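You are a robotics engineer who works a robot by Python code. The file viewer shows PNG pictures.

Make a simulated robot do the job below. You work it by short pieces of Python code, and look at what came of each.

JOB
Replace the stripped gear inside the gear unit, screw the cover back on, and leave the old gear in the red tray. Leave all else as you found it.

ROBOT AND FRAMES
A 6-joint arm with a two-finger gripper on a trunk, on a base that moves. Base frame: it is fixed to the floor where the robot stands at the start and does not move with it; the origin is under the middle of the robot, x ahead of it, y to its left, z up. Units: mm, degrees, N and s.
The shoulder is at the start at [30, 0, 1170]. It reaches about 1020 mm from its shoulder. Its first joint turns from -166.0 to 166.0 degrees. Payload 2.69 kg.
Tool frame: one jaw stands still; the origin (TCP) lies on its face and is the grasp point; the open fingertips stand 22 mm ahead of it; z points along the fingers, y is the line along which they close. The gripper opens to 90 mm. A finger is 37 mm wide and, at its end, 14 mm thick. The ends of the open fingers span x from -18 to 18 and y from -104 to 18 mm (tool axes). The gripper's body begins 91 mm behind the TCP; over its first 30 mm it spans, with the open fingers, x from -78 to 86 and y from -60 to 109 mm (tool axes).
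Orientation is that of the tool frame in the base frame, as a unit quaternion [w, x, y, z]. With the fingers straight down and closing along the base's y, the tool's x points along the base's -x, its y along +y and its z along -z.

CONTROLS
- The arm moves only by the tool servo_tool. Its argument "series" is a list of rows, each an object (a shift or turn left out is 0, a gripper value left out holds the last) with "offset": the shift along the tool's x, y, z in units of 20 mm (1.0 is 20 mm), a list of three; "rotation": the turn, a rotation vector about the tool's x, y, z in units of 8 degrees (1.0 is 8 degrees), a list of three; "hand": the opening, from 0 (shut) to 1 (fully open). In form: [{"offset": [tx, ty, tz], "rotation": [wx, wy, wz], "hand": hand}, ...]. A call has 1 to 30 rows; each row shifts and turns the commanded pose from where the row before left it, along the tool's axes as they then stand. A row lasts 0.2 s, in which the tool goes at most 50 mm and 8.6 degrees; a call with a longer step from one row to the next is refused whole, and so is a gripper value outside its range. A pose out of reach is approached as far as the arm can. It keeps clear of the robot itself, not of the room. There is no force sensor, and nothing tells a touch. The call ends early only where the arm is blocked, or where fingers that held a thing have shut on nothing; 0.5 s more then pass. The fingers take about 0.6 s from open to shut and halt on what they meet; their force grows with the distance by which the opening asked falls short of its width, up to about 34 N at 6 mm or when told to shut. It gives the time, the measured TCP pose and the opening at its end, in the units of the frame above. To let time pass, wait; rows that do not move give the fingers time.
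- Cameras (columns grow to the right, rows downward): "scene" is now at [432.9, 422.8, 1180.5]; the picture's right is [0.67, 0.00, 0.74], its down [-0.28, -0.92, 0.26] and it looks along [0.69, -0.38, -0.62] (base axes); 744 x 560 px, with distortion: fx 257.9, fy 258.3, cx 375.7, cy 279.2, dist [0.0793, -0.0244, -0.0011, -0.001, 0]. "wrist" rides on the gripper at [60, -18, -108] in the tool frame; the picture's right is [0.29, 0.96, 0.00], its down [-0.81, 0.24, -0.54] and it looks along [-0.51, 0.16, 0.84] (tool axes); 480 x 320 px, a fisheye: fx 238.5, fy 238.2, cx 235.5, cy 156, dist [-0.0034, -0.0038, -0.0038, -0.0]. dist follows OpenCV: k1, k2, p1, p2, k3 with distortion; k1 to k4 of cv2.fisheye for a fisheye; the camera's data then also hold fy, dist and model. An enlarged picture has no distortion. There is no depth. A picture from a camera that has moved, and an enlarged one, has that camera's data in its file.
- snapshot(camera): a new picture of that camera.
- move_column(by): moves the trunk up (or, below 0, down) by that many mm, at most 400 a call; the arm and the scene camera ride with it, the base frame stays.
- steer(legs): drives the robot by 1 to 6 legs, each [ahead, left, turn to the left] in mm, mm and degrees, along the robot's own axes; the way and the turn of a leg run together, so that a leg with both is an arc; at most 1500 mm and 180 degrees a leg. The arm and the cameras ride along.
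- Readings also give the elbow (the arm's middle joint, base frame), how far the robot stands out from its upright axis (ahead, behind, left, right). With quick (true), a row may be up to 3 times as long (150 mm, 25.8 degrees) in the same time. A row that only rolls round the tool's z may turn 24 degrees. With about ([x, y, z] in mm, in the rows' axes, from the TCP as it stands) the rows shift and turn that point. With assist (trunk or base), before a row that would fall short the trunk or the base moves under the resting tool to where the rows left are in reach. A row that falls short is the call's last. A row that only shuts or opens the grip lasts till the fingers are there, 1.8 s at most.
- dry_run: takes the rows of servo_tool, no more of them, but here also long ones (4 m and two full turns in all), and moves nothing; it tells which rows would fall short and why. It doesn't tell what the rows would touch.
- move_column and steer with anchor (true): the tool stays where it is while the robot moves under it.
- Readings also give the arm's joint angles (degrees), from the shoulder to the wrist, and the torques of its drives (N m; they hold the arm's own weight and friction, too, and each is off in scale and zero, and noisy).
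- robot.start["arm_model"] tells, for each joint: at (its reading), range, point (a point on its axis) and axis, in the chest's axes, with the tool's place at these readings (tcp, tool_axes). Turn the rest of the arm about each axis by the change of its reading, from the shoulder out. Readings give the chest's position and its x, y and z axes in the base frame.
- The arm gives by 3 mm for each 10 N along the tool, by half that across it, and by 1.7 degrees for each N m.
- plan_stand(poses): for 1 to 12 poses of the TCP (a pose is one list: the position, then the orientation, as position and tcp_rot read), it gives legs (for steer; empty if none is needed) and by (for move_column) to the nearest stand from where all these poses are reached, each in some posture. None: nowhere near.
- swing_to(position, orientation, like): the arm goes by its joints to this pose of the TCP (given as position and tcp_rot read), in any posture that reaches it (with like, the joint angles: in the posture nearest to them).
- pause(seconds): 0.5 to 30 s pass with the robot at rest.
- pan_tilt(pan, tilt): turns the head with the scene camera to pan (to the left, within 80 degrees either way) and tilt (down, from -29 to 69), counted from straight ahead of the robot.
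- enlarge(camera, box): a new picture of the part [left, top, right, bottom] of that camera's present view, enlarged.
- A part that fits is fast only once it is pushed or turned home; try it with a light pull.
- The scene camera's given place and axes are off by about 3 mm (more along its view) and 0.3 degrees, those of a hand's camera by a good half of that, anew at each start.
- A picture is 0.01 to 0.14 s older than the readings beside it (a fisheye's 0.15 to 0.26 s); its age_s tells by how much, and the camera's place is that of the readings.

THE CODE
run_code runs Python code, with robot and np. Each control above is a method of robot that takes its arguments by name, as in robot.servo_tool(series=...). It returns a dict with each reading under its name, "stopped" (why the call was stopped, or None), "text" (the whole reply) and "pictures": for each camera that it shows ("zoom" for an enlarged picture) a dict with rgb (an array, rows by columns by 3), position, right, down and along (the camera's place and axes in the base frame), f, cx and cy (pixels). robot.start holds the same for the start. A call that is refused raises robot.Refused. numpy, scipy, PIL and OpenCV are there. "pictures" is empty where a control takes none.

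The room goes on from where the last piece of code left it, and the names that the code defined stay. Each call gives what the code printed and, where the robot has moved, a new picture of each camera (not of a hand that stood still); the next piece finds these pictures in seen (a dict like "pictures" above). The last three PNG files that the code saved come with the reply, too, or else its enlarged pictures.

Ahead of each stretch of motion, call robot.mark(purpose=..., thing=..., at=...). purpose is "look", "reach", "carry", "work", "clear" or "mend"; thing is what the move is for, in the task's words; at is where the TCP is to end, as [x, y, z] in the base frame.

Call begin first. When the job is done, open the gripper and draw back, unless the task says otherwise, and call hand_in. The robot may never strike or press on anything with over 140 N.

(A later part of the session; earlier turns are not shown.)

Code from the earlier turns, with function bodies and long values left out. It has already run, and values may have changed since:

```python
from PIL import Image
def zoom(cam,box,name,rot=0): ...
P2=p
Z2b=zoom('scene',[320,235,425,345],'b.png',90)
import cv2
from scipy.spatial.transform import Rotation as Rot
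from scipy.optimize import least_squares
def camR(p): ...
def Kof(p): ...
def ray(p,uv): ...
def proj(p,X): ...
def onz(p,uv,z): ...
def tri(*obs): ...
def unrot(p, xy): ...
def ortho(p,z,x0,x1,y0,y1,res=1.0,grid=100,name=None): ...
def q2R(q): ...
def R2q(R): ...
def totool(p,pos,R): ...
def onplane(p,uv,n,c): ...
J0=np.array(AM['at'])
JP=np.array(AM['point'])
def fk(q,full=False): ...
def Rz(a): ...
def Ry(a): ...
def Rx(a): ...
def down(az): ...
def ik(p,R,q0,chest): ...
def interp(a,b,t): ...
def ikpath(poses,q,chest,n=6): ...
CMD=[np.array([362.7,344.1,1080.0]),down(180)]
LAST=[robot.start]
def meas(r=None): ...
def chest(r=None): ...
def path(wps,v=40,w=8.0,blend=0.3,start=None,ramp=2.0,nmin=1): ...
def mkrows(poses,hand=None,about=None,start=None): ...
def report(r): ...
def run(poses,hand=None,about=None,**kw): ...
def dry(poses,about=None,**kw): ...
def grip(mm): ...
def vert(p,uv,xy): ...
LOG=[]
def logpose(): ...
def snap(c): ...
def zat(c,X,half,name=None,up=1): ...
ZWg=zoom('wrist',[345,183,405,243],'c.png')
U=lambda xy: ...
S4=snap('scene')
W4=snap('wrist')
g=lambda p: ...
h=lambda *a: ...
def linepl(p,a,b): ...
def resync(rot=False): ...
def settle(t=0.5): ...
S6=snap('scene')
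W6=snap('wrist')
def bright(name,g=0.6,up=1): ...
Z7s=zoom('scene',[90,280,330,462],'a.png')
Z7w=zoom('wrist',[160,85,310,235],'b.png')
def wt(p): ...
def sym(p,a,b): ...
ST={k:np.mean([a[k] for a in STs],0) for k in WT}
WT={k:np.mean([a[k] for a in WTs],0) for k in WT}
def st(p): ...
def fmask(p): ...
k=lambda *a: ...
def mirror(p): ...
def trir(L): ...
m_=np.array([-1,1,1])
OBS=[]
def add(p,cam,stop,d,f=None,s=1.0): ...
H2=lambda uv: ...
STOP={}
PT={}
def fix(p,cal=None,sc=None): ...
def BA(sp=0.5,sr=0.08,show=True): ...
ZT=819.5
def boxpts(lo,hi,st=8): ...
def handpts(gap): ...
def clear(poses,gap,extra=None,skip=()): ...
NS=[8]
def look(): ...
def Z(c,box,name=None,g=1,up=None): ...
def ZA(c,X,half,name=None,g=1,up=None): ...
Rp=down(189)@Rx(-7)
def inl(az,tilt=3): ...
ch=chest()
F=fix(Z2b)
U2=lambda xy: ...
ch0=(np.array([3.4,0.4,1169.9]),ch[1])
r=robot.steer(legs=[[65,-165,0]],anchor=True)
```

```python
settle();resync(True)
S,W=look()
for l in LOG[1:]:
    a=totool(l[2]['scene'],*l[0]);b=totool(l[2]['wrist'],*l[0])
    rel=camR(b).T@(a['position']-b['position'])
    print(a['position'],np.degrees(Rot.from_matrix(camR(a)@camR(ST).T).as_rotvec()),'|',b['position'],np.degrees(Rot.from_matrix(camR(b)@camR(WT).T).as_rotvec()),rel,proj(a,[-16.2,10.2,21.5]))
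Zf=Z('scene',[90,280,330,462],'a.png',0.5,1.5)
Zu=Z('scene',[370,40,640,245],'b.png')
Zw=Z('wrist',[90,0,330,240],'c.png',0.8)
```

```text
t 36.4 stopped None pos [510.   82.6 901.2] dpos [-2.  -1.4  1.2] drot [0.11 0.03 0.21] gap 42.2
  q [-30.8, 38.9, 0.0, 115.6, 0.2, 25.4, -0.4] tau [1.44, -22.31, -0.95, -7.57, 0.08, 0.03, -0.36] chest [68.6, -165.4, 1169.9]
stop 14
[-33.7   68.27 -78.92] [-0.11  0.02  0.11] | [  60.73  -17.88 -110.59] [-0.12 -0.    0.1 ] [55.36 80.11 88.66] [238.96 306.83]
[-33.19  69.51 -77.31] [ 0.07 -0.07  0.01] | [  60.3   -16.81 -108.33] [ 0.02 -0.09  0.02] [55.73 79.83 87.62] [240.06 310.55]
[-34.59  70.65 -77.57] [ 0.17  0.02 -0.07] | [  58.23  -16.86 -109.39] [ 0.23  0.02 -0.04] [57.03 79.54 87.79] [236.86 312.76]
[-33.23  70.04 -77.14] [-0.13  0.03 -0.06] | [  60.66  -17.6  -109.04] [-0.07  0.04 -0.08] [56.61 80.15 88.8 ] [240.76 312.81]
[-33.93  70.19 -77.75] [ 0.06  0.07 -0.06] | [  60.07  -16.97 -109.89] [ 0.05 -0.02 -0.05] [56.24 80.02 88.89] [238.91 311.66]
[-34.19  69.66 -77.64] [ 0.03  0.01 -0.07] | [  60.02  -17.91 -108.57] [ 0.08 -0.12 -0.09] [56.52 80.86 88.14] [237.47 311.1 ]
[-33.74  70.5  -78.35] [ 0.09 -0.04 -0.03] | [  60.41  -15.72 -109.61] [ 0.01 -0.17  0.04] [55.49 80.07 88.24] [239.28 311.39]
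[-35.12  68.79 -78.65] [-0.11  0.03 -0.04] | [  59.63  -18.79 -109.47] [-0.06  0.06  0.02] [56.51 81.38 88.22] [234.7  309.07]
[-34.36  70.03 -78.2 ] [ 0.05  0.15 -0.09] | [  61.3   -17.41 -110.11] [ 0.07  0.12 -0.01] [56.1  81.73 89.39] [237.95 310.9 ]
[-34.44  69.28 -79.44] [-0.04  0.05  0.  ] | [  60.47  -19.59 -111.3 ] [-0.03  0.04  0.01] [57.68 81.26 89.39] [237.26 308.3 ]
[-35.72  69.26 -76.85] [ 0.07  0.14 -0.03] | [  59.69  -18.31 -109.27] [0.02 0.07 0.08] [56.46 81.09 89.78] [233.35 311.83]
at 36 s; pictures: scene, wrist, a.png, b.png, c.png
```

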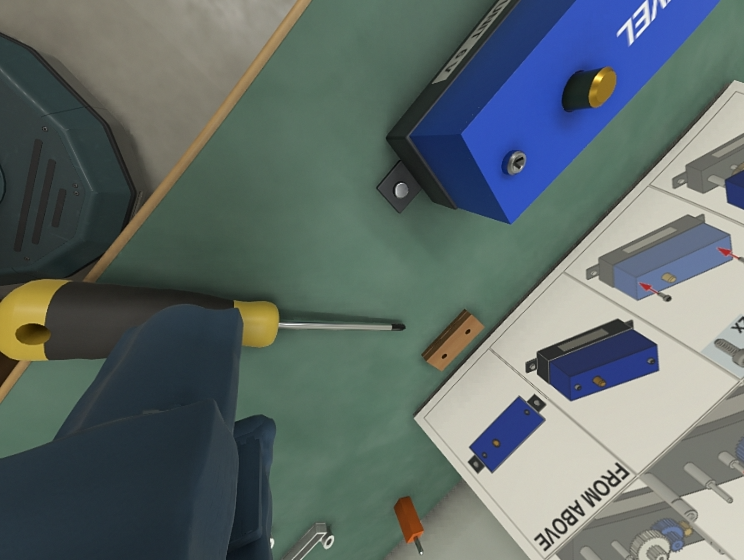

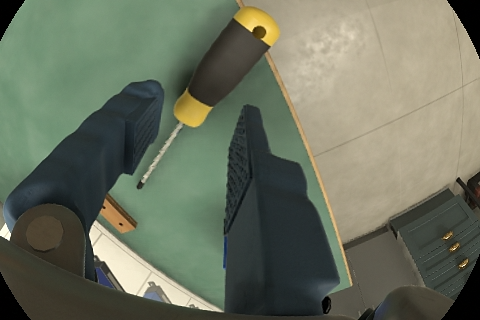

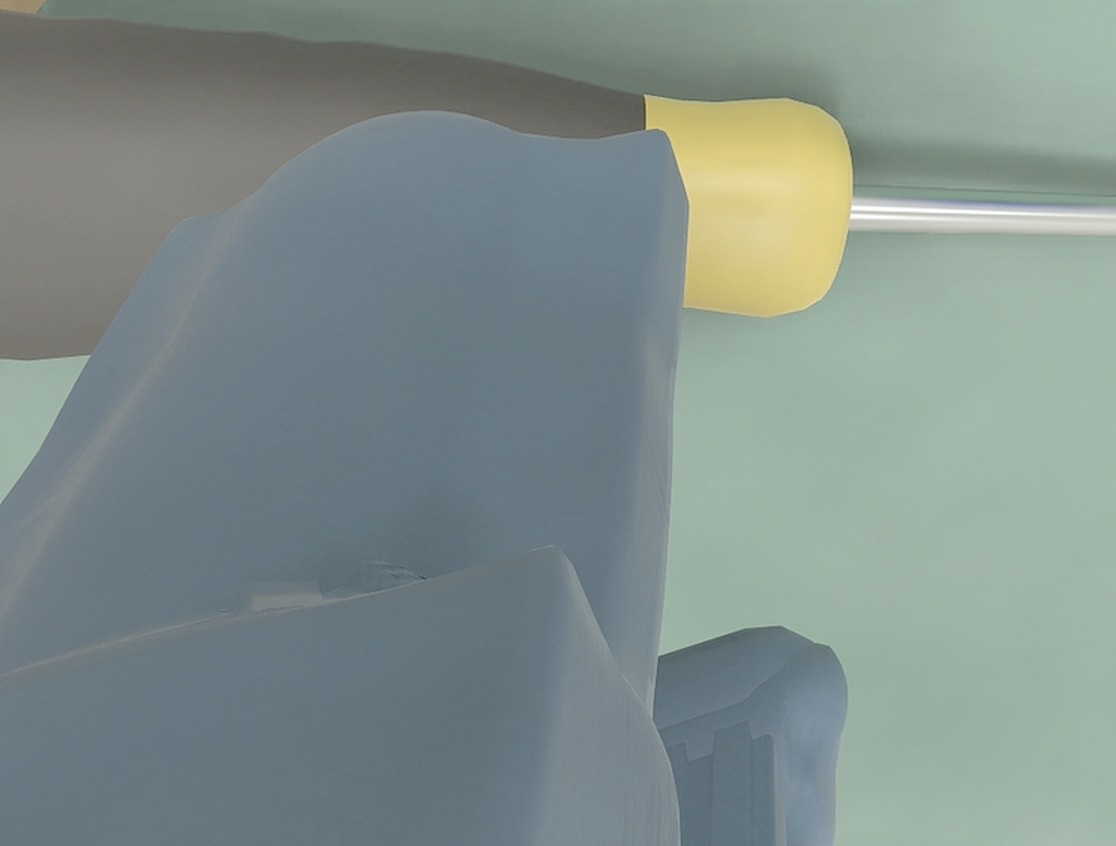

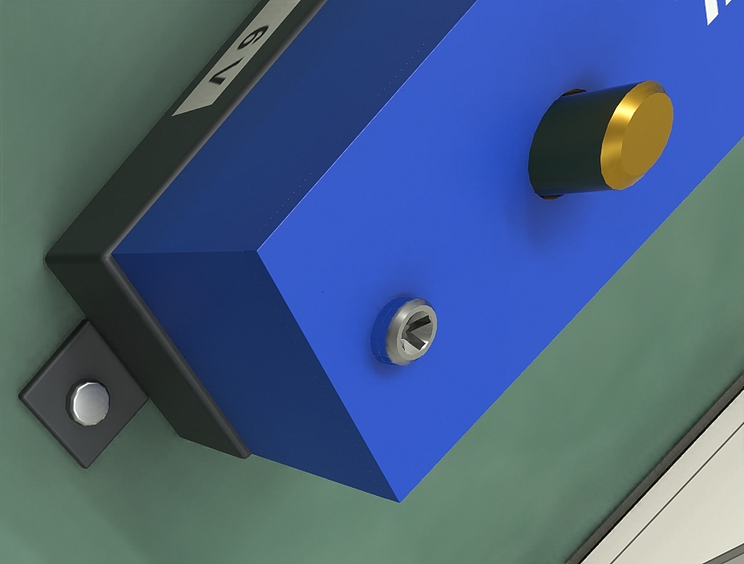

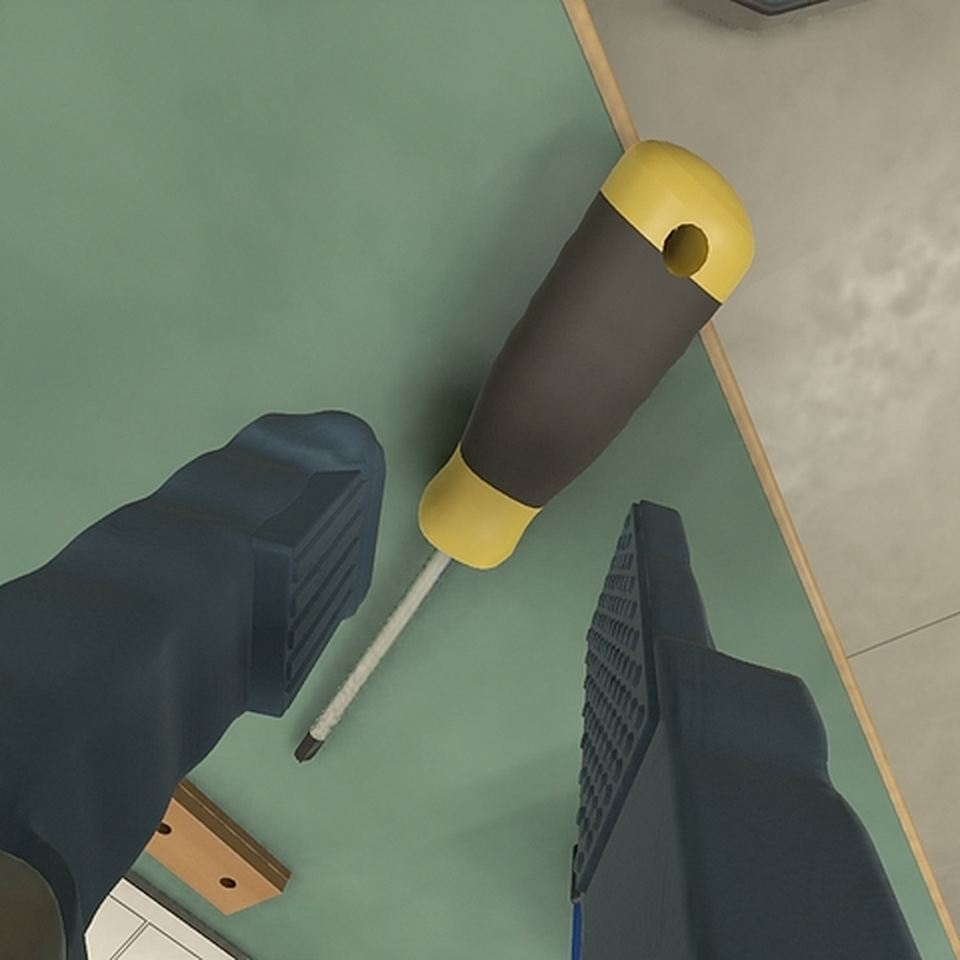

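```python
add(Zu,'scene',14,dict(brass=(646,133),sR=(418,330),cNR=(258,251),cFR=(400,503),baseFR=(180,436),baseNR=(44,259)),s=1.5)
add(Zw,'wrist',14,dict(hole2=(686,250),tip2=(300,763),hL=(228,882),hR=(163,829)),H2)
add(S,'scene',14,dict(hole2=(33,335),tip2=(406,327.3),hL=(467.5,331.5),hR=(444.5,356),fb=(496,443),fc=(424,417)),s=0.7)
K15=lambda uv:(np.array(uv)+.5)/1.5-.5
add(Zf,'scene',14,{'T_a':(662,130),'T_n':(553,546),'T_b':(182,220),'T_c':(688,203)},K15,2)
add(Z7s,'scene',7,{'T_a':(666,146),'T_n':(565,572),'T_b':(190,237),'T_c':(691,214)},K15,2)
add(Z7w,'wrist',7,{'T_b':(626,160),'T_d':(552,139)},H2,1.5)
add(S4,'scene',4,{'T_a':(236,315.5),'T_n':(207,411)},s=1)
for p_,s_ in [(S6,6),(W6,6)]: p_['stop']=s_
S6['cam']='scene';W6['cam']='wrist'
TCP={0:(np.array([362.7,344.15,1080.0]),down(180))}
for i,l in enumerate(LOG): TCP[i+3]=l[0]
_look=look
def look():
    o=_look();TCP[NS[0]]=meas();return o
def mount(p):
    if p['cam']=='wrist': a=WT
    elif p['stop']>3: a=ST
    else: a=totool(p,*TCP[p['stop']])
    return np.array(a['position']),camR(a)
G=dict(c=np.zeros((2,6)),w=np.zeros(6));STOP.clear()
rv=lambda a:Rot.from_rotvec(np.radians(a))
def tpose(stop):
    p,R=TCP[stop];s=STOP.get(stop,np.zeros(6));return p+s[:3],rv(s[3:]).as_matrix()@R
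def fix(p):
    i=int(p['cam']=='wrist');o,Rc=mount(p);c=G['c'][i];tp_,tR=tpose(p['stop'])
    o=tp_+tR@(o+Rc@c[:3]);Rc=tR@Rc@rv(c[3:]).as_matrix()
    if not i: o=o+G['w'][:3];Rc=rv(G['w'][3:]).as_matrix()@Rc
    q=dict(p);q.update(position=o,right=Rc[:,0],down=Rc[:,1],along=Rc[:,2]);return q
def fixT(p): return totool(fix(p),*tpose(p['stop']))
def BA(sp=0.6,sr=0.1,show=True):
    names=[n for n in dict.fromkeys(o[1] for o in OBS) if sum(o[1]==n for o in OBS)>1 or n=='T_d']
    ob=[o for o in OBS if o[1] in names];stops=list(dict.fromkeys(o[0]['stop'] for o in ob))
    ini={'T_a':[-16.2,10,22],'T_b':[16.2,10,22],'T_c':[-16.2,2.7,22],'T_d':[16.2,2.7,22],'T_n':[-17,22,-31]}
    X0=np.array([ini[n] if n in ini else tri(*[((fixT if n[:2]=='T_' else fix)(o[0]),o[2]) for o in ob if o[1]==n])[0] for n in names])
    O=np.array([mount(o[0])[0] for o in ob]);Rc=np.array([mount(o[0])[1] for o in ob])
    TP=np.array([TCP[o[0]['stop']][0] for o in ob]);TR=np.array([TCP[o[0]['stop']][1] for o in ob])
    D=np.array([camR(o[0]).T@ray(o[0],o[2]) for o in ob]);Wt=np.array([1/np.hypot(o[3]/o[0]['f'],0.0004) for o in ob])
    ci=np.array([o[0]['cam']=='wrist' for o in ob]).astype(int);si=np.array([stops.index(o[0]['stop']) for o in ob]);ni=np.array([names.index(o[1]) for o in ob])
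    ist=np.array([o[1][:2]=='T_' for o in ob]);ns=len(stops);mv=lambda A,b:np.einsum('nij,nj->ni',A,b);ia,ib,ic,id_,in_=[names.index(n) for n in ini]
    def f(x):
        c=x[:12].reshape(2,6);w=x[12:18];s=x[18:18+6*ns].reshape(-1,6);X=x[18+6*ns:].reshape(-1,3)+X0
        tR=rv(s[:,3:]).as_matrix()[si]@TR;tp_=TP+s[si,:3]
        o=tp_+mv(tR,O+mv(Rc,c[ci,:3]))+(1-ci)[:,None]*w[:3]
        d=mv(tR,mv(Rc,mv(rv(c[:,3:]).as_matrix()[ci],D)));d=np.where(ci[:,None]==0,rv(w[3:]).apply(d),d)
        P=np.where(ist[:,None],tp_+mv(tR,X[ni]),X[ni])
        v=P-o;v/=np.linalg.norm(v,axis=1)[:,None]
        return np.r_[((v-d)*Wt[:,None]).ravel(),(c/[[2,2,4,.25,.25,.25],[1.5,1.5,2.5,.15,.15,.15]]).ravel(),w/[2.5,2.5,2.5,.2,.2,.2],(s/[sp,sp,sp,sr,sr,sr]).ravel(),
                     (X[ia]*m_-X[ib])/0.3,(X[ic]*m_-X[id_])/0.3,(X[id_,2]-22)/2,(X[in_,0]+17)/1.5]
    s=least_squares(f,np.zeros(18+6*ns+X0.size),loss='soft_l1',f_scale=2);x=s.x
    sd=np.sqrt(np.diag(np.linalg.inv(s.jac.T@s.jac)))
    G['c'],G['w']=x[:12].reshape(2,6),x[12:18]
    STOP.update(zip(stops,x[18:18+6*ns].reshape(-1,6)));PT.update(zip(names,x[18+6*ns:].reshape(-1,3)+X0))
    e=np.linalg.norm(s.fun[:3*len(ob)].reshape(-1,3),axis=1)
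    print('cost',round(s.cost,1),'n',len(ob),G);print([(o[0]['stop'],o[0]['cam'],o[1],round(float(a),1)) for o,a in zip(ob,e) if a>2.5])
    if show:
        print(sd[:18])
        for k_ in stops: print(k_,STOP[k_],(LOG[k_-3][2]['wrist']['position']-TCP[k_][0]-TCP[k_][1]@WT['position']) if k_ else '')
        for n,d in zip(names,sd[18+6*ns:].reshape(-1,3)): print(n,PT[n],d)
BA()
```

```text
cost 37.9 n 136 {'c': array([[ 1.  ,  1.03,  1.66, -0.01, -0.1 , -0.12],
       [-0.  , -0.2 ,  2.55, -0.07,  0.01,  0.09]]), 'w': array([-0.51, -1.27, -0.02, -0.09,  0.17, -0.05])}
[(0, 'wrist', 'cNL', 2.7)]
[0.61 0.68 1.15 0.1  0.11 0.11 0.58 0.79 1.2  0.09 0.1  0.1  0.19 0.21 1.57 0.07 0.08 0.15]
0 [ 0.01 -0.08  0.43 -0.02 -0.06 -0.03] 
4 [ 0.51  0.68  1.08 -0.02 -0.01 -0.18] [0.76 0.18 0.98]
5 [ 0.24  0.08 -0.26  0.04 -0.01  0.01] [-0.04 -0.62 -1.29]
7 [-0.78 -0.45 -0.38 -0.03  0.09  0.06] [ 0.18 -0.56 -0.57]
8 [-0.16 -0.05 -0.09 -0.01  0.01  0.  ] [-0.43  0.04  0.28]
9 [-0.34 -0.25 -0.06  0.03 -0.02  0.05] [ 0.35  0.15 -1.09]
14 [ 0.45  0.13 -0.47 -0.    0.02 -0.  ] [ 0.82 -0.56 -0.35]
brass [600.82 233.37 897.82] [0.54 0.6  1.4 ]
sR [592.28 200.26 890.84] [0.51 0.55 1.39]
sL [622.84 316.65 890.66] [0.67 0.87 1.49]
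cFR [614.34 181.82 887.  ] [0.49 0.53 1.39]
cNR [564.21 195.12 887.  ] [0.51 0.56 1.39]
cNL [600.38 334.24 886.8 ] [0.7  0.89 1.51]
cFL [650.78 321.55 886.73] [0.68 0.92 1.51]
hR [708.62  70.19 830.62] [0.45 0.44 1.4 ]
hL [716.75 101.04 830.38] [0.47 0.47 1.41]
fb [772.17  24.78 881.27] [0.73 0.49 1.46]
fR [766.05  -2.99 881.43] [0.85 0.52 1.51]
fL [783.48  76.69 881.31] [0.81 0.54 1.49]
ring1 [ 639.62 -172.57  834.6 ] [0.62 0.56 1.52]
ring2 [ 716.69 -192.8   834.4 ] [0.6  0.7  1.53]
bs1 [ 528.65 -175.29  831.3 ] [0.91 0.6  1.53]
bs2 [ 466.56 -158.88  830.94] [0.98 0.68 1.54]
tip0 [565.47 -50.03 827.14] [0.62 0.52 1.41]
hole0 [ 741.57 -124.37  852.16] [0.51 0.55 1.47]
post [507.12 -97.32 818.67] [ 9.6   5.78 10.01]
rail [ 694.78 -177.32  822.34] [0.59 0.62 1.5 ]
baseFR [614.44 180.45 821.34] [0.58 0.63 1.52]
fc [736.01  -5.94 831.75] [0.85 0.48 1.59]
hole1 [ 659.89 -124.8   852.1 ] [0.65 0.55 1.54]
pin [499.07 -99.57 967.16] [0.87 0.85 1.52]
tip1 [625.94  63.29 826.55] [0.65 0.63 1.64]
hole2 [462.41  52.98 853.34] [0.72 0.66 1.64]
tip2 [650.74  85.66 827.23] [1.49 0.68 1.99]
T_a [-15.93   9.96  20.63] [0.2  0.59 1.4 ]
T_n [-17.65  23.23 -33.79] [1.43 3.96 4.05]
T_b [16.05 10.06 20.71] [0.2  0.57 1.38]
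T_c [-16.12   2.64  20.81] [0.27 0.62 1.38]
T_d [16.09  2.67 20.82] [0.31 0.58 1.38]
at 36 s; pictures: none, as the robot has not moved
```

```python
ZT=821.7
Ri=inl(9.85,3.1);pi_=np.array([472.9,74.6,841.5])
pp=path([([522,90,893],inl(30.8,50)),([495,82,888],inl(20,22)),(pi_+[-1,4,42],Ri)],v=30,w=8)
print(len(pp));dry(pp+[(pi_,Ri)]);clear(pp+[(pi_,Ri)],50)
q=np.array(LAST[0]['joint angles']);ch=chest()
for p_,R_ in pp+[(pi_,Ri)]:
    q,_=ik(p_,R_,q,ch);print(p_,q)
```

```text
13
every row is in reach
clear {'tall': (76, 3), 'short': (310, 4), 'mid': (471, 4), 'unit': (79, 5), 'sheet': (179, 4), 'table': (0.6, 13)}
[510.95  83.18 900.55] [-30.8   38.31   0.   117.63   0.18  20.84  -0.29]
[513.07  84.5  899.1 ] [-30.82  37.07   0.   122.38   0.14  10.24  -0.17]
[515.44  85.95 897.48] [-30.85  36.59   0.   127.27   1.    -2.04  -0.93]
[517.8   87.41 895.87] [-30.9   37.2    0.   131.63   0.46 -14.89  -0.27]
[519.89  88.77 894.26] [-31.    39.01   0.   135.33   0.67 -28.26  -0.23]
[518.66  88.87 892.76] [-31.81  41.92   0.   138.64   2.71 -42.16  -0.42]
[513.3   87.42 891.39] [-33.76  45.95   0.   141.46   6.54 -56.41   0.3 ]
[506.21  85.32 890.08] [-36.58  51.07   0.   143.22  11.32 -70.4    2.52]
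[499.09  83.23 888.76] [-39.89  56.92   0.   143.59  16.86 -83.32   6.06]
[491.36  81.52 887.29] [-44.14  62.81   0.   142.52  24.65 -93.89  10.55]
[482.94  80.22 885.65] [ -49.13   68.25    0.    140.09   34.68 -101.35   15.57]
[475.3   79.1  884.16] [ -53.37   72.67    0.    136.98   44.17 -106.     20.03]
[471.9  78.6 883.5] [ -55.09   74.49    0.    135.37   48.34 -107.59   21.85]
[472.9  74.6 841.5] [ -54.36   80.96    0.    130.25   47.97 -108.77   22.64]
at 36 s; pictures: scene, wrist
```

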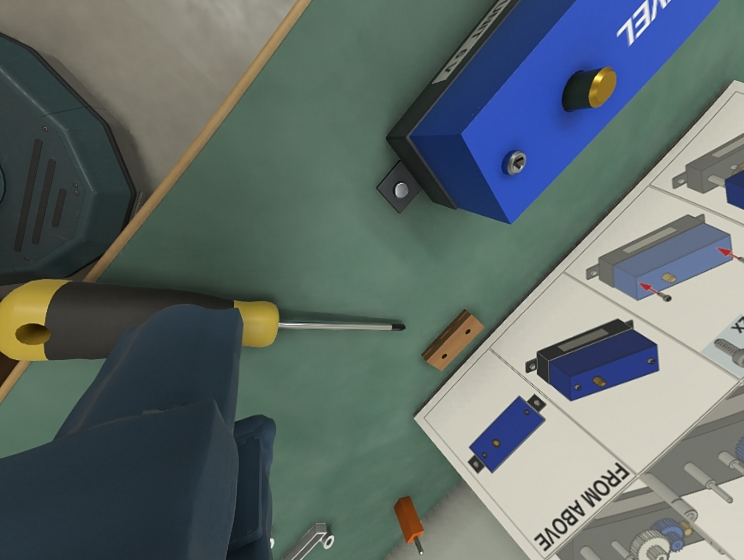

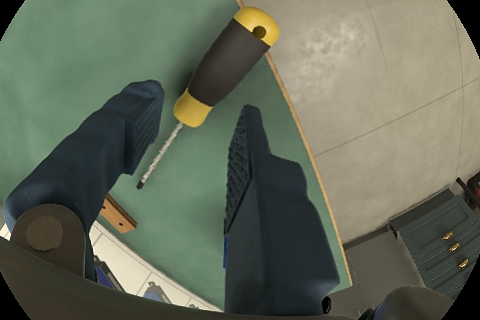

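```python
run(pp,hand=50/90);settle()
S,W=look()
Zw=Z('wrist',[80,0,340,260],'b.png',0.7)
```

```text
t 39.4 stopped None pos [474.7  80.6 880.6] dpos [ 2.8  2.  -2.9] drot [-0.16  0.3   0.3 ] gap 50.0
  q [-54.7, 74.4, 0.0, 135.5, 47.6, -107.7, 21.6] tau [1.17, -20.47, -0.54, 1.02, 0.73, -1.52, -0.44] chest [66.9, -164.7, 1169.0]
t 39.9 stopped None pos [474.7  80.8 880.2] dpos [ 2.8  2.2 -3.3] drot [-0.15  0.14  0.14] gap 50.0
  q [-54.7, 74.4, 0.0, 135.4, 47.7, -107.6, 21.6] tau [1.24, -21.86, -0.68, 1.49, 0.61, -1.43, -0.39] chest [66.9, -164.6, 1169.0]
stop 15
at 40 s; pictures: scene, wrist, b.png
```

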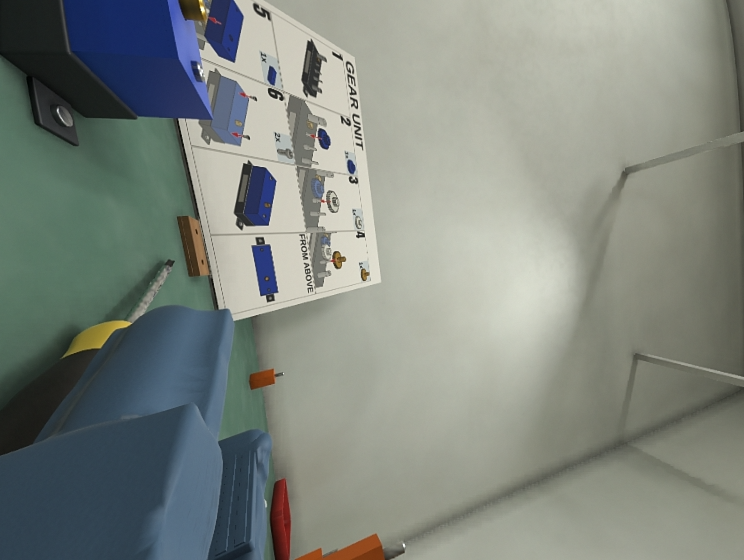

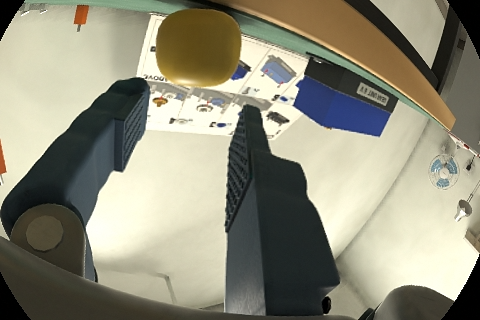

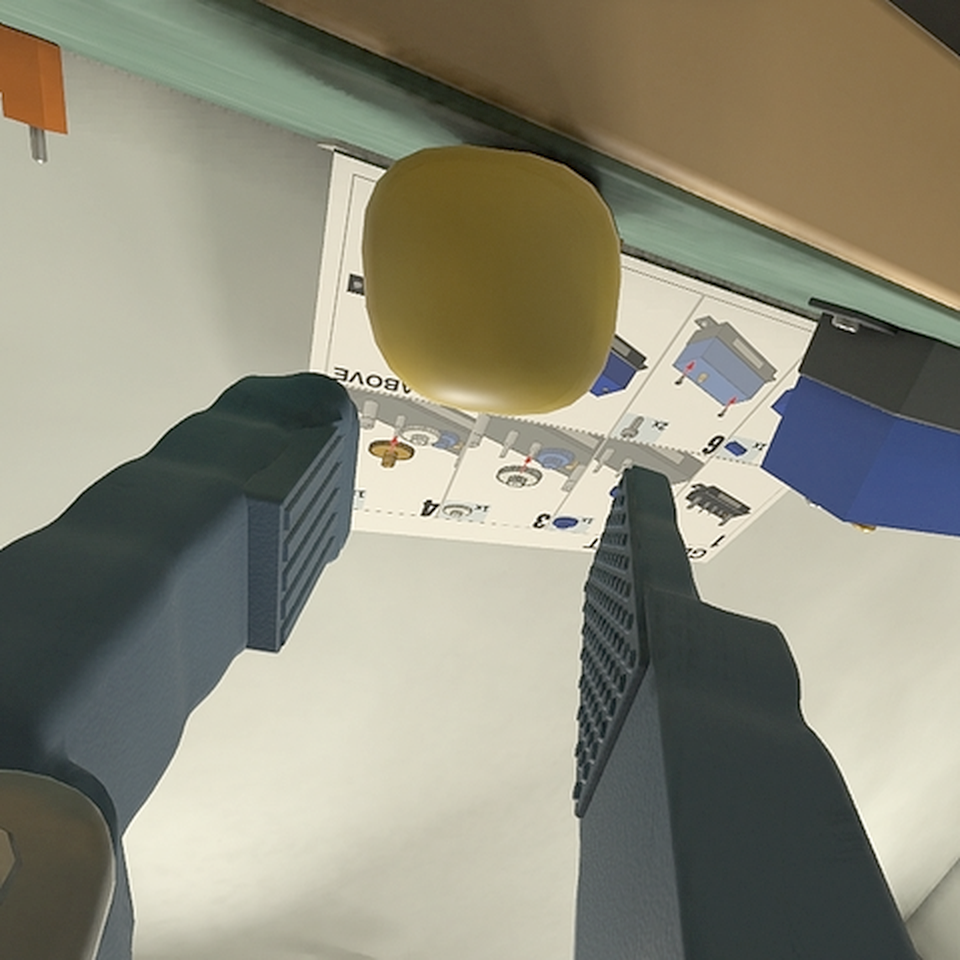

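```python
T=fixT(Zw);print(onplane(T,H2([(621,255),(366,215),(535,153)]),[0,0,1],-17))
nw=np.array([0.966,-0.258,0]);print(onplane(fix(S),[(627,172),(638,356)],nw,436+500))
print(proj(fix(S),PT['tip2']),proj(fix(S),PT['pin']))
```

```text
[[ 54.2  -13.14 -17.  ]
 [ 49.38 -44.04 -17.  ]
 [ 61.24 -25.84 -17.  ]]
[[1006.13  139.23 1951.62]
 [ 853.22 -433.31 1951.66]]
[178.3  259.62] [408.17 542.28]
at 40 s; pictures: none, as the robot has not moved
```

```python
Zs=Z('scene',[120,195,320,347],'a.png')
Zf=Z('scene',[90,280,330,462],'b.png',0.5,1.5)
Zu=Z('scene',[20,0,260,182],'c.png')
l=LOG[-1];print(totool(l[2]['scene'],*l[0])['position'],totool(l[2]['wrist'],*l[0])['position'])
for n in('cFR','cNR','fc'): print(n,proj(fix(Zw),PT[n])*2+.5)
for n in('fb','fR','fL','fc','tip2','hR'): print(n,proj(fix(Zs),PT[n]))
for n in('T_a','T_n','T_b'): print(n,proj(fixT(Zf),PT[n])*1.5+.25)
```

```text
[-35.29  69.03 -79.22] [  57.16  -18.28 -109.31]
cFR [757.29 470.89]
cNR [840.24 525.77]
fc [350.05 176.51]
fb [537.43 308.06]
fR [549.99 380.64]
fL [514.34 168.83]
fc [395.17 443.  ]
tip2 [216.71 241.66]
hR [314.73 247.74]
T_a [646.94 122.67]
T_n [521.77 534.14]
T_b [164.21 211.18]
at 40 s; pictures: a.png, b.png, c.png
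```

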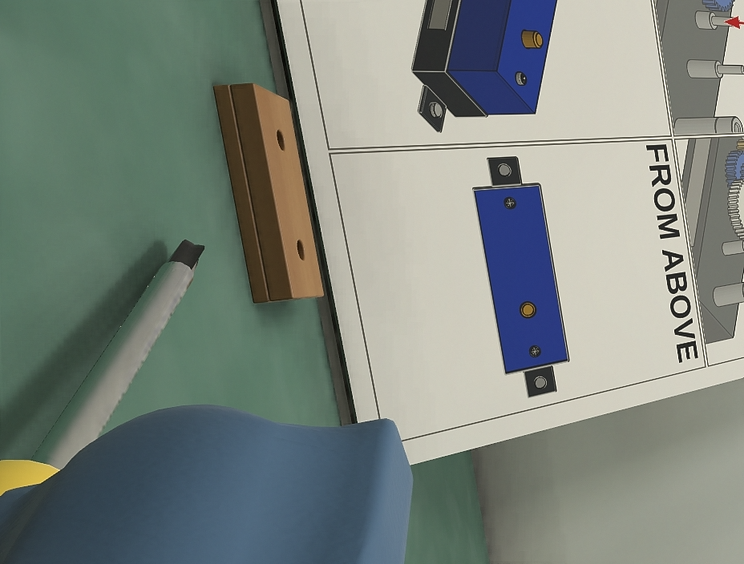

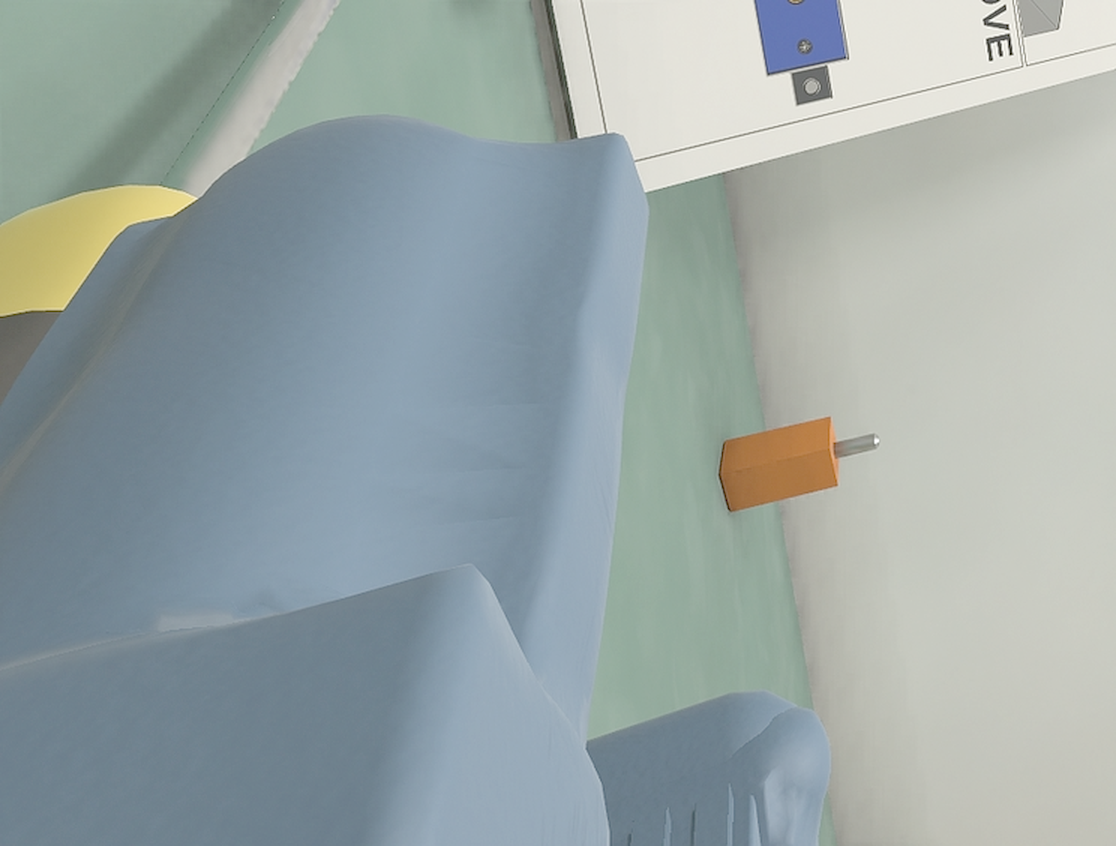

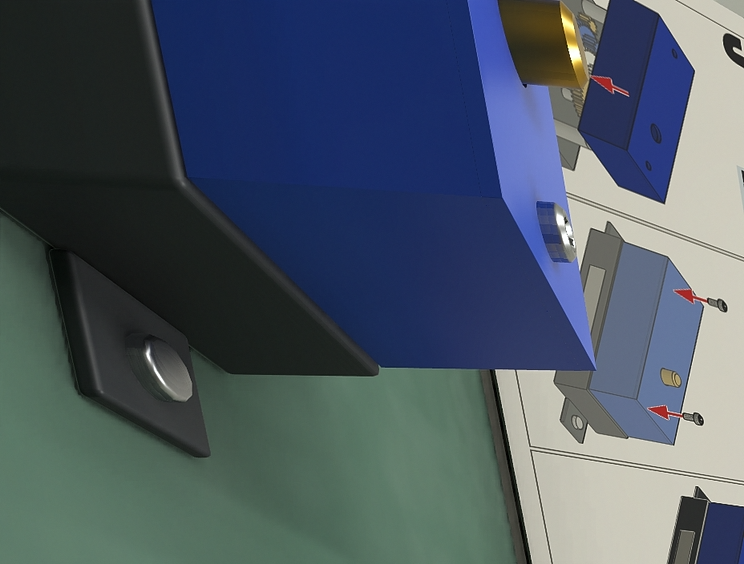

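```python
add(Zs,'scene',15,dict(fb=(528,310),fR=(540,382),fL=(504,170),hR=(301,249),hL=(280,140)))
add(Zf,'scene',15,{'T_a':(621,134),'T_n':(471,564),'T_b':(128,226),'T_c':(649,208)},K15,2)
add(Zu,'scene',15,dict(cNR=(501,197),cFR=(596,370),sR=(568,233),baseFR=(229,373)),s=1.5)
add(Zw,'wrist',15,dict(cFR=(761,467),cNR=(842,521),fc=(353,175)),H2)
add(S,'scene',15,dict(pin=(404,546)),s=1.5)
BA(sp=0.9)
T=fixT(Zw);print(onplane(T,H2([(621,255),(366,215),(535,153)]),[0,0,1],-10))
p_,R_=tpose(15);print(R_.T@(PT['hole2']-p_),R_.T@(PT['tip2']-p_))
```

```text
cost 40.4 n 153 {'c': array([[ 0.57,  0.65,  3.2 ,  0.02, -0.15, -0.13],
       [-0.15, -0.34,  2.66, -0.09, -0.05,  0.04]]), 'w': array([-0.73, -1.45,  1.44, -0.02,  0.07, -0.04])}
[(0, 'wrist', 'cNL', 2.9)]
[0.45 0.59 0.8  0.08 0.08 0.08 0.6  0.56 0.77 0.09 0.09 0.08 0.14 0.18 0.13 0.06 0.06 0.08]
0 [-0.32  0.11  0.44 -0.01 -0.03  0.  ] 
4 [ 0.7   0.7   1.03 -0.07 -0.01 -0.18] [0.76 0.18 0.98]
5 [ 0.5   0.04 -0.46  0.04 -0.01  0.01] [-0.04 -0.62 -1.29]
7 [-0.8  -0.49 -0.84 -0.03  0.07  0.06] [ 0.18 -0.56 -0.57]
8 [-0.29 -0.09 -0.31 -0.01  0.01  0.  ] [-0.43  0.04  0.28]
9 [-0.33 -0.28 -0.19  0.04 -0.03  0.02] [ 0.35  0.15 -1.09]
14 [ 0.76  0.15 -0.89 -0.02 -0.01  0.01] [ 0.82 -0.56 -0.35]
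15 [-0.19 -0.11  1.55  0.04  0.   -0.02] [ 0.61 -0.77  2.92]
brass [601.13 232.98 897.58] [0.6  0.68 0.83]
sR [592.61 199.85 890.58] [0.57 0.62 0.81]
sL [623.11 316.56 890.32] [0.7  0.97 0.97]
cFR [614.63 181.55 886.77] [0.55 0.59 0.8 ]
cNR [564.59 194.75 886.67] [0.57 0.62 0.8 ]
cNL [600.67 334.16 886.41] [0.73 1.   1.  ]
cFL [651.05 321.48 886.45] [0.72 1.02 0.99]
hR [708.89  70.19 830.65] [0.53 0.47 0.81]
hL [717.   100.99 830.42] [0.55 0.49 0.82]
fb [772.24  24.75 881.28] [0.75 0.5  0.89]
fR [766.35  -2.94 881.25] [0.81 0.53 0.92]
fL [783.65  76.61 881.28] [0.81 0.53 0.91]
ring1 [ 639.94 -172.33  834.28] [0.64 0.63 1.05]
ring2 [ 717.04 -192.47  834.07] [0.65 0.75 1.06]
bs1 [ 529.08 -175.06  830.88] [0.91 0.67 1.07]
bs2 [ 467.08 -158.71  830.44] [0.98 0.74 1.07]
tip0 [565.86 -49.9  826.9 ] [0.66 0.57 0.87]
hole0 [ 741.89 -124.08  852.1 ] [0.6  0.59 0.95]
post [507.9  -97.32 818.53] [9.55 5.77 9.95]
rail [ 695.15 -177.03  822.03] [0.64 0.67 1.02]
baseFR [614.82 180.09 821.38] [0.62 0.62 0.89]
fc [736.1   -5.86 831.89] [0.84 0.5  1.04]
hole1 [ 660.16 -124.73  851.88] [0.68 0.62 1.12]
pin [499.37 -99.63 966.68] [0.86 0.87 1.02]
tip1 [626.2   63.3  826.45] [0.7  0.69 1.22]
hole2 [463.01  52.72 852.67] [0.8  0.69 1.23]
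tip2 [651.32  85.48 826.89] [1.52 0.71 1.66]
T_a [-15.93   9.62  20.72] [0.19 0.61 0.84]
T_n [-17.46  22.34 -33.08] [1.09 2.89 2.81]
T_b [16.02  9.72 20.8 ] [0.19 0.58 0.81]
T_c [-16.18   2.3   20.73] [0.25 0.63 0.9 ]
T_d [16.13  2.33 20.73] [0.3  0.59 0.92]
[[ 53.79 -13.11 -10.  ]
 [ 48.59 -46.36 -10.  ]
 [ 61.36 -26.78 -10.  ]]
[ 29.99 -25.51 -14.49] [ 44.86 -25.8  177.81]
at 40 s; pictures: none, as the robot has not moved
```

```python
a=Zw['rgb'].astype(float);m=((a[...,2]<0.45*a[...,1])&(a[...,1]>0.7*a[...,0])).astype(np.uint8)
m=cv2.morphologyEx(m,cv2.MORPH_OPEN,np.ones((3,3)))
n,lab=cv2.connectedComponents(m);m=(lab==lab[140,245]).astype(np.uint8)
c=cv2.findContours(m,0,1)[0][0][:,0]
for z in(-20,-15,-10):
    P=onplane(T,c,[0,0,1],z);print(P.min(0),P.max(0))
Image.fromarray(m*255).save('a.png');print(T['position'],p_)
```

```text
[ 32.07 -42.54 -20.  ] [ 60.73 -12.19 -20.  ]
[ 30.52 -43.99 -15.  ] [ 60.83 -11.9  -15.  ]
[ 28.98 -45.45 -10.  ] [ 60.94 -11.62 -10.  ]
[  58.97  -17.21 -107.18] [474.51  80.69 881.75]
at 40 s; pictures: a.png
```

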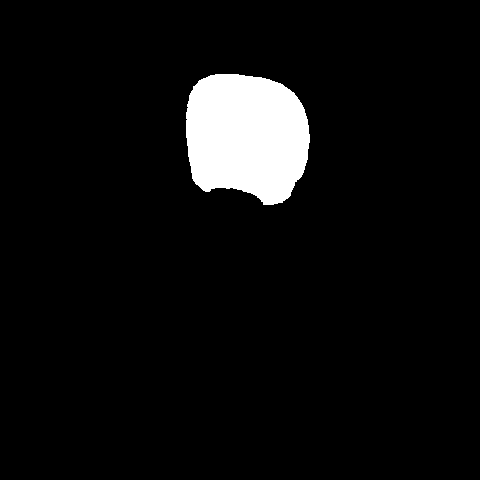

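```python
Ri=inl(10.3,3.1)
p0=CMD[0].copy();R0=CMD[1]
run(path([(p0+R0@[20,-7,-1],Ri),(p0+R0@[39.5,-9.5,-1],Ri)],v=12));settle()
S,W=look()
Zs=Z('scene',[120,195,400,407],'a.png')
```

```text
t 41.2 stopped None pos [471.9  71.2 842.7] dpos [ 1.46  2.5  -1.41] drot [-0.24  0.3  -0.23] gap 50.0
  q [-53.9, 80.9, 0.0, 131.4, 47.5, -109.6, 23.2] tau [0.83, -20.94, -0.67, 1.26, 0.63, -1.47, -0.42] chest [66.9, -164.7, 1169.0]
t 41.7 stopped None pos [471.9  71.4 842.8] dpos [ 1.46  2.7  -1.31] drot [-0.24  0.3  -0.23] gap 50.0
  q [-53.9, 80.8, 0.0, 131.5, 47.4, -109.6, 23.2] tau [1.15, -21.78, -0.47, 1.56, 0.72, -1.5, -0.41] chest [66.9, -164.6, 1169.0]
stop 16
at 42 s; pictures: scene, wrist, a.png
```

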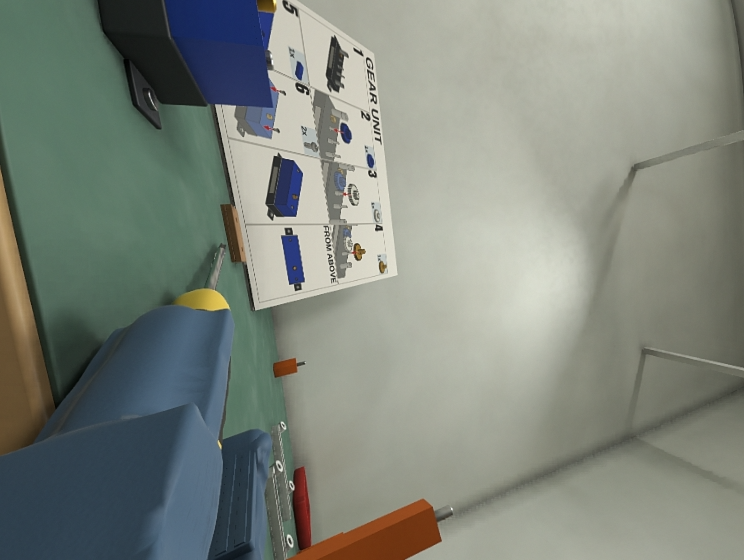

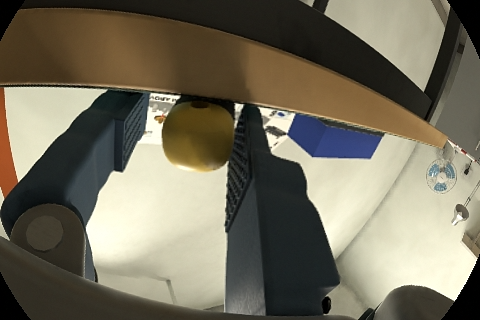

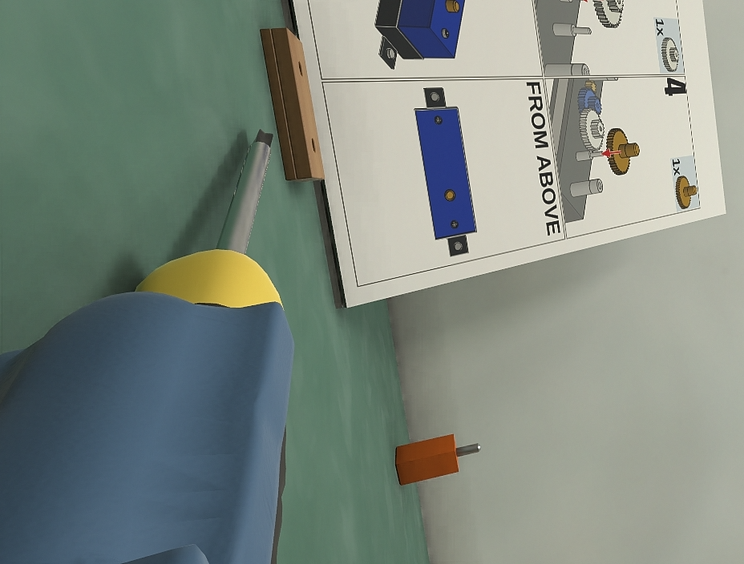

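```python
run([(CMD[0]+Ri@[3.5,-0.5,0],Ri)])
grip(0);settle()
GRASP2=(meas(),tuple(CMD))
S,W=look()
Zw=Z('wrist',[110,50,290,230],'b.png',0.6)
```

```text
t 42.4 stopped None pos [471.1  69.6 839.5] dpos [ 0.76  1.42 -1.12] drot [-0.23  0.21 -0.24] gap 50.0
  q [-53.8, 81.4, 0.0, 131.0, 47.4, -109.7, 23.2] tau [1.54, -21.21, -0.99, 1.3, 0.66, -1.53, -0.48] chest [66.9, -164.6, 1169.0]
t 43.2 stopped None pos [472.3  68.2 838.5] dpos [ 1.96  0.02 -2.12] drot [-0.26 -0.19  0.34] gap 32.2
  q [-53.3, 81.7, 0.0, 131.0, 46.7, -110.6, 23.0] tau [1.17, -20.51, -0.66, 2.02, 0.48, -1.38, -0.28] chest [66.9, -164.7, 1169.0]
t 43.7 stopped None pos [472.3  68.2 838.5] dpos [ 1.96  0.02 -2.12] drot [-0.26 -0.19  0.34] gap 32.2
  q [-53.3, 81.7, 0.0, 131.0, 46.6, -110.7, 23.0] tau [1.61, -19.99, -0.28, 1.47, 0.63, -1.2, -0.35] chest [66.8, -164.6, 1169.0]
stop 17
at 44 s; pictures: scene, wrist, b.png
```

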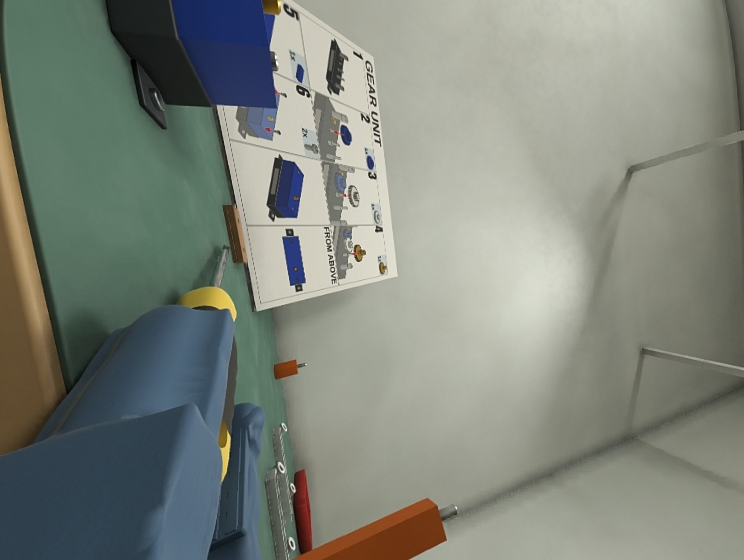

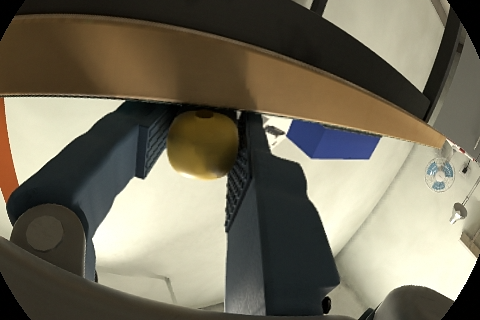

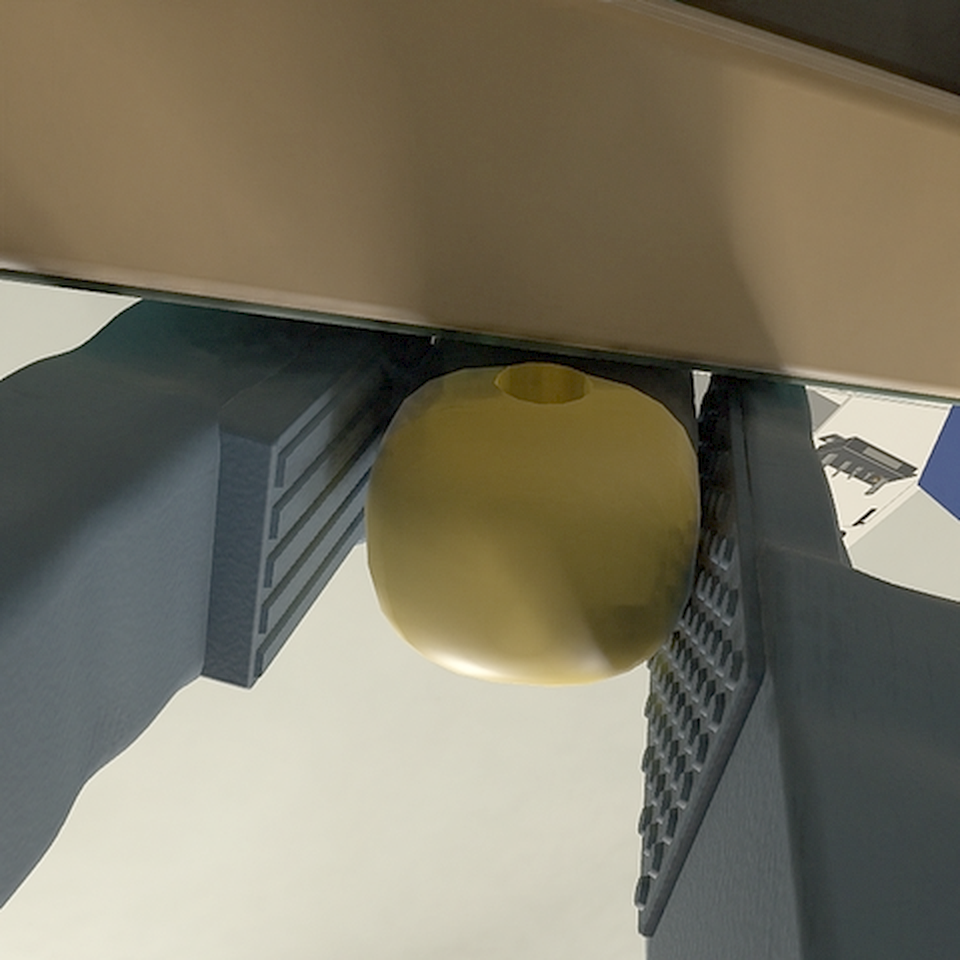

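```python
TIP=np.array([2,-17,180.])
sdi=np.r_[boxpts([-14,-34,-28],[17,0,76]),boxpts([-2,-21,76],[5,-13,180])]
ch=chest();SH=(ch[0]+ch[1]@JP[0])[:2];print(SH)
def inpl(az,rad,z,tilt,roll=0): return (np.r_[SH+rad*np.array([np.cos(np.radians(az)),np.sin(np.radians(az))]),z],inl(az,tilt)@Rz(roll))
def attip(t,R): return (np.array(t,float)-R@TIP,R)
def showq(pp):
    q=np.array(LAST[0]['joint angles']);ch=chest()
    for p_,R_ in pp:
        q,_=ik(p_,R_,q,ch);print(p_,q,'tip',p_+R_@TIP)
wp=[(CMD[0]+[0,0,40],Ri),inpl(33,500,965,22,0),inpl(35,560,1050,48,30),inpl(35.5,600,1092,75,90),attip(PT['sR']+[0,0,22],down(56))]
pp=path(wp,v=[20,40,40,40,40],w=8.3);print(len(pp));dry(pp);clear(pp,32,sdi);showq(pp)
```

```text
[  94.46 -166.41]
28
would fall short: row 17, 19, 26 (row 17: joint 4 at its end (1 is at the shoulder); short by 7.0 mm and 6.0 degrees; another posture of the arm reaches the last pose; with assist the robot looks for a place from which the rows are in reach)
clear {'tall': (88, 0), 'short': (283, 0), 'mid': (487, 2), 'unit': (10, 15), 'sheet': (98, 0), 'table': (5.8, 0)}
[470.34  68.18 848.61] [ -53.26   80.33    0.    132.11   46.76 -110.17   23.05] tip [650.11  83.57 836.88]
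[470.34  68.18 866.58] [ -53.26   77.67    0.    134.47   46.68 -109.96   22.82] tip [650.11  83.57 854.85]
[474.44  71.74 887.82] [ -51.35   73.27    0.    138.06   41.83 -109.21   20.05] tip [653.11  93.61 870.65]
[486.2   81.95 911.42] [ -45.56   65.59    0.    142.7    28.01 -105.18   12.19] tip [659.49 121.72 878.51]
[498.43  92.57 935.17] [-39.53  56.67   0.   145.73  14.57 -96.35   4.83] tip [662.79 149.59 885.9 ]
[510.08 103.16 958.06] [-35.07  47.37   0.   146.58   4.97 -83.2    1.73] tip [663.67 172.4  892.42]
[519.98 113.7  978.41] [-34.01  39.03   0.   145.51   2.12 -68.4    4.52] tip [664.6  184.47 896.13]
[528.52 124.18 996.77] [-34.8   32.16   0.   143.03   3.46 -53.44   9.74] tip [665.03 189.49 897.81]
[ 536.97  134.66 1015.  ] [-35.17  26.82   0.   139.32   4.34 -38.79  14.97] tip [663.14 194.92 900.35]
[ 545.22  144.85 1032.69] [-35.17  23.2    0.   134.73   4.41 -25.09  20.7 ] tip [659.23 200.81 903.99]
[ 552.04  152.88 1046.42] [-35.35  21.39   0.   130.25   6.8  -14.17  24.88] tip [655.03 203.64 906.74]
[ 557.2   158.41 1055.56] [-35.81  20.77   0.   126.36  23.03  -6.13  16.06] tip [651.16 202.73 907.56]
[ 561.09  162.02 1061.16] [-36.41  20.83   0.   122.97 108.26  -3.91 -61.22] tip [647.28 199.06 906.59]
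[ 564.89  165.5  1066.53] [-36.76  21.21   0.   119.39 150.99  -9.15 -96.21] tip [642.18 196.24 905.98]
[ 568.69  168.98 1071.89] [ -36.83   21.87    0.    115.62  162.84  -15.4  -100.52] tip [635.95 194.66 906.03]
[ 572.49  172.46 1077.26] [-36.67  22.79   0.   111.71 169.2  -21.66 -99.46] tip [628.8  194.41 906.85]
[ 576.25  175.83 1082.42] [-36.33  23.92   0.   107.8  173.46 -27.66 -96.33] tip [621.28 195.34 908.4 ]
[ 579.78  178.68 1086.55] [-36.04  25.12   0.   104.27 175.83 -32.85 -91.19] tip [614.9  196.36 910.06]
[ 583.06  180.95 1089.54] [-35.84  26.33   0.   101.16 177.06 -37.24 -84.75] tip [609.92 197.1  911.47]
[ 586.1   182.64 1091.41] [-35.75  27.51   0.    98.45 177.49 -40.93 -77.38] tip [606.36 197.27 912.33]
[ 588.9   183.77 1092.15] [-35.78  28.66   0.    96.09 177.26 -44.06 -69.23] tip [604.17 196.54 912.43]
[ 591.55  184.55 1092.22] [-35.85  29.82   0.    93.88 176.86 -46.95 -60.85] tip [602.61 195.39 912.07]
[ 594.2   185.33 1092.29] [-35.81  31.04   0.    91.58 176.85 -49.89 -52.85] tip [600.82 194.84 911.85]
[ 596.84  186.11 1092.35] [-35.66  32.3    0.    89.24 177.17 -52.82 -45.17] tip [598.87 194.94 911.77]
[ 599.49  186.89 1092.42] [-35.41  33.59   0.    86.87 177.78 -55.7  -37.73] tip [596.88 195.68 911.84]
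[ 602.14  187.67 1092.49] [-35.07  34.88   0.    84.52 178.62 -58.49 -30.48] tip [594.92 197.08 912.07]
[ 604.52  188.37 1092.55] [-34.7   36.02   0.    82.45 179.55 -60.89 -24.06] tip [593.28 198.89 912.39]
[ 605.58  188.69 1092.58] [-34.51  36.53   0.    81.54 180.01 -61.92 -21.24] tip [592.61 199.85 912.58]
at 44 s; pictures: scene, wrist
```

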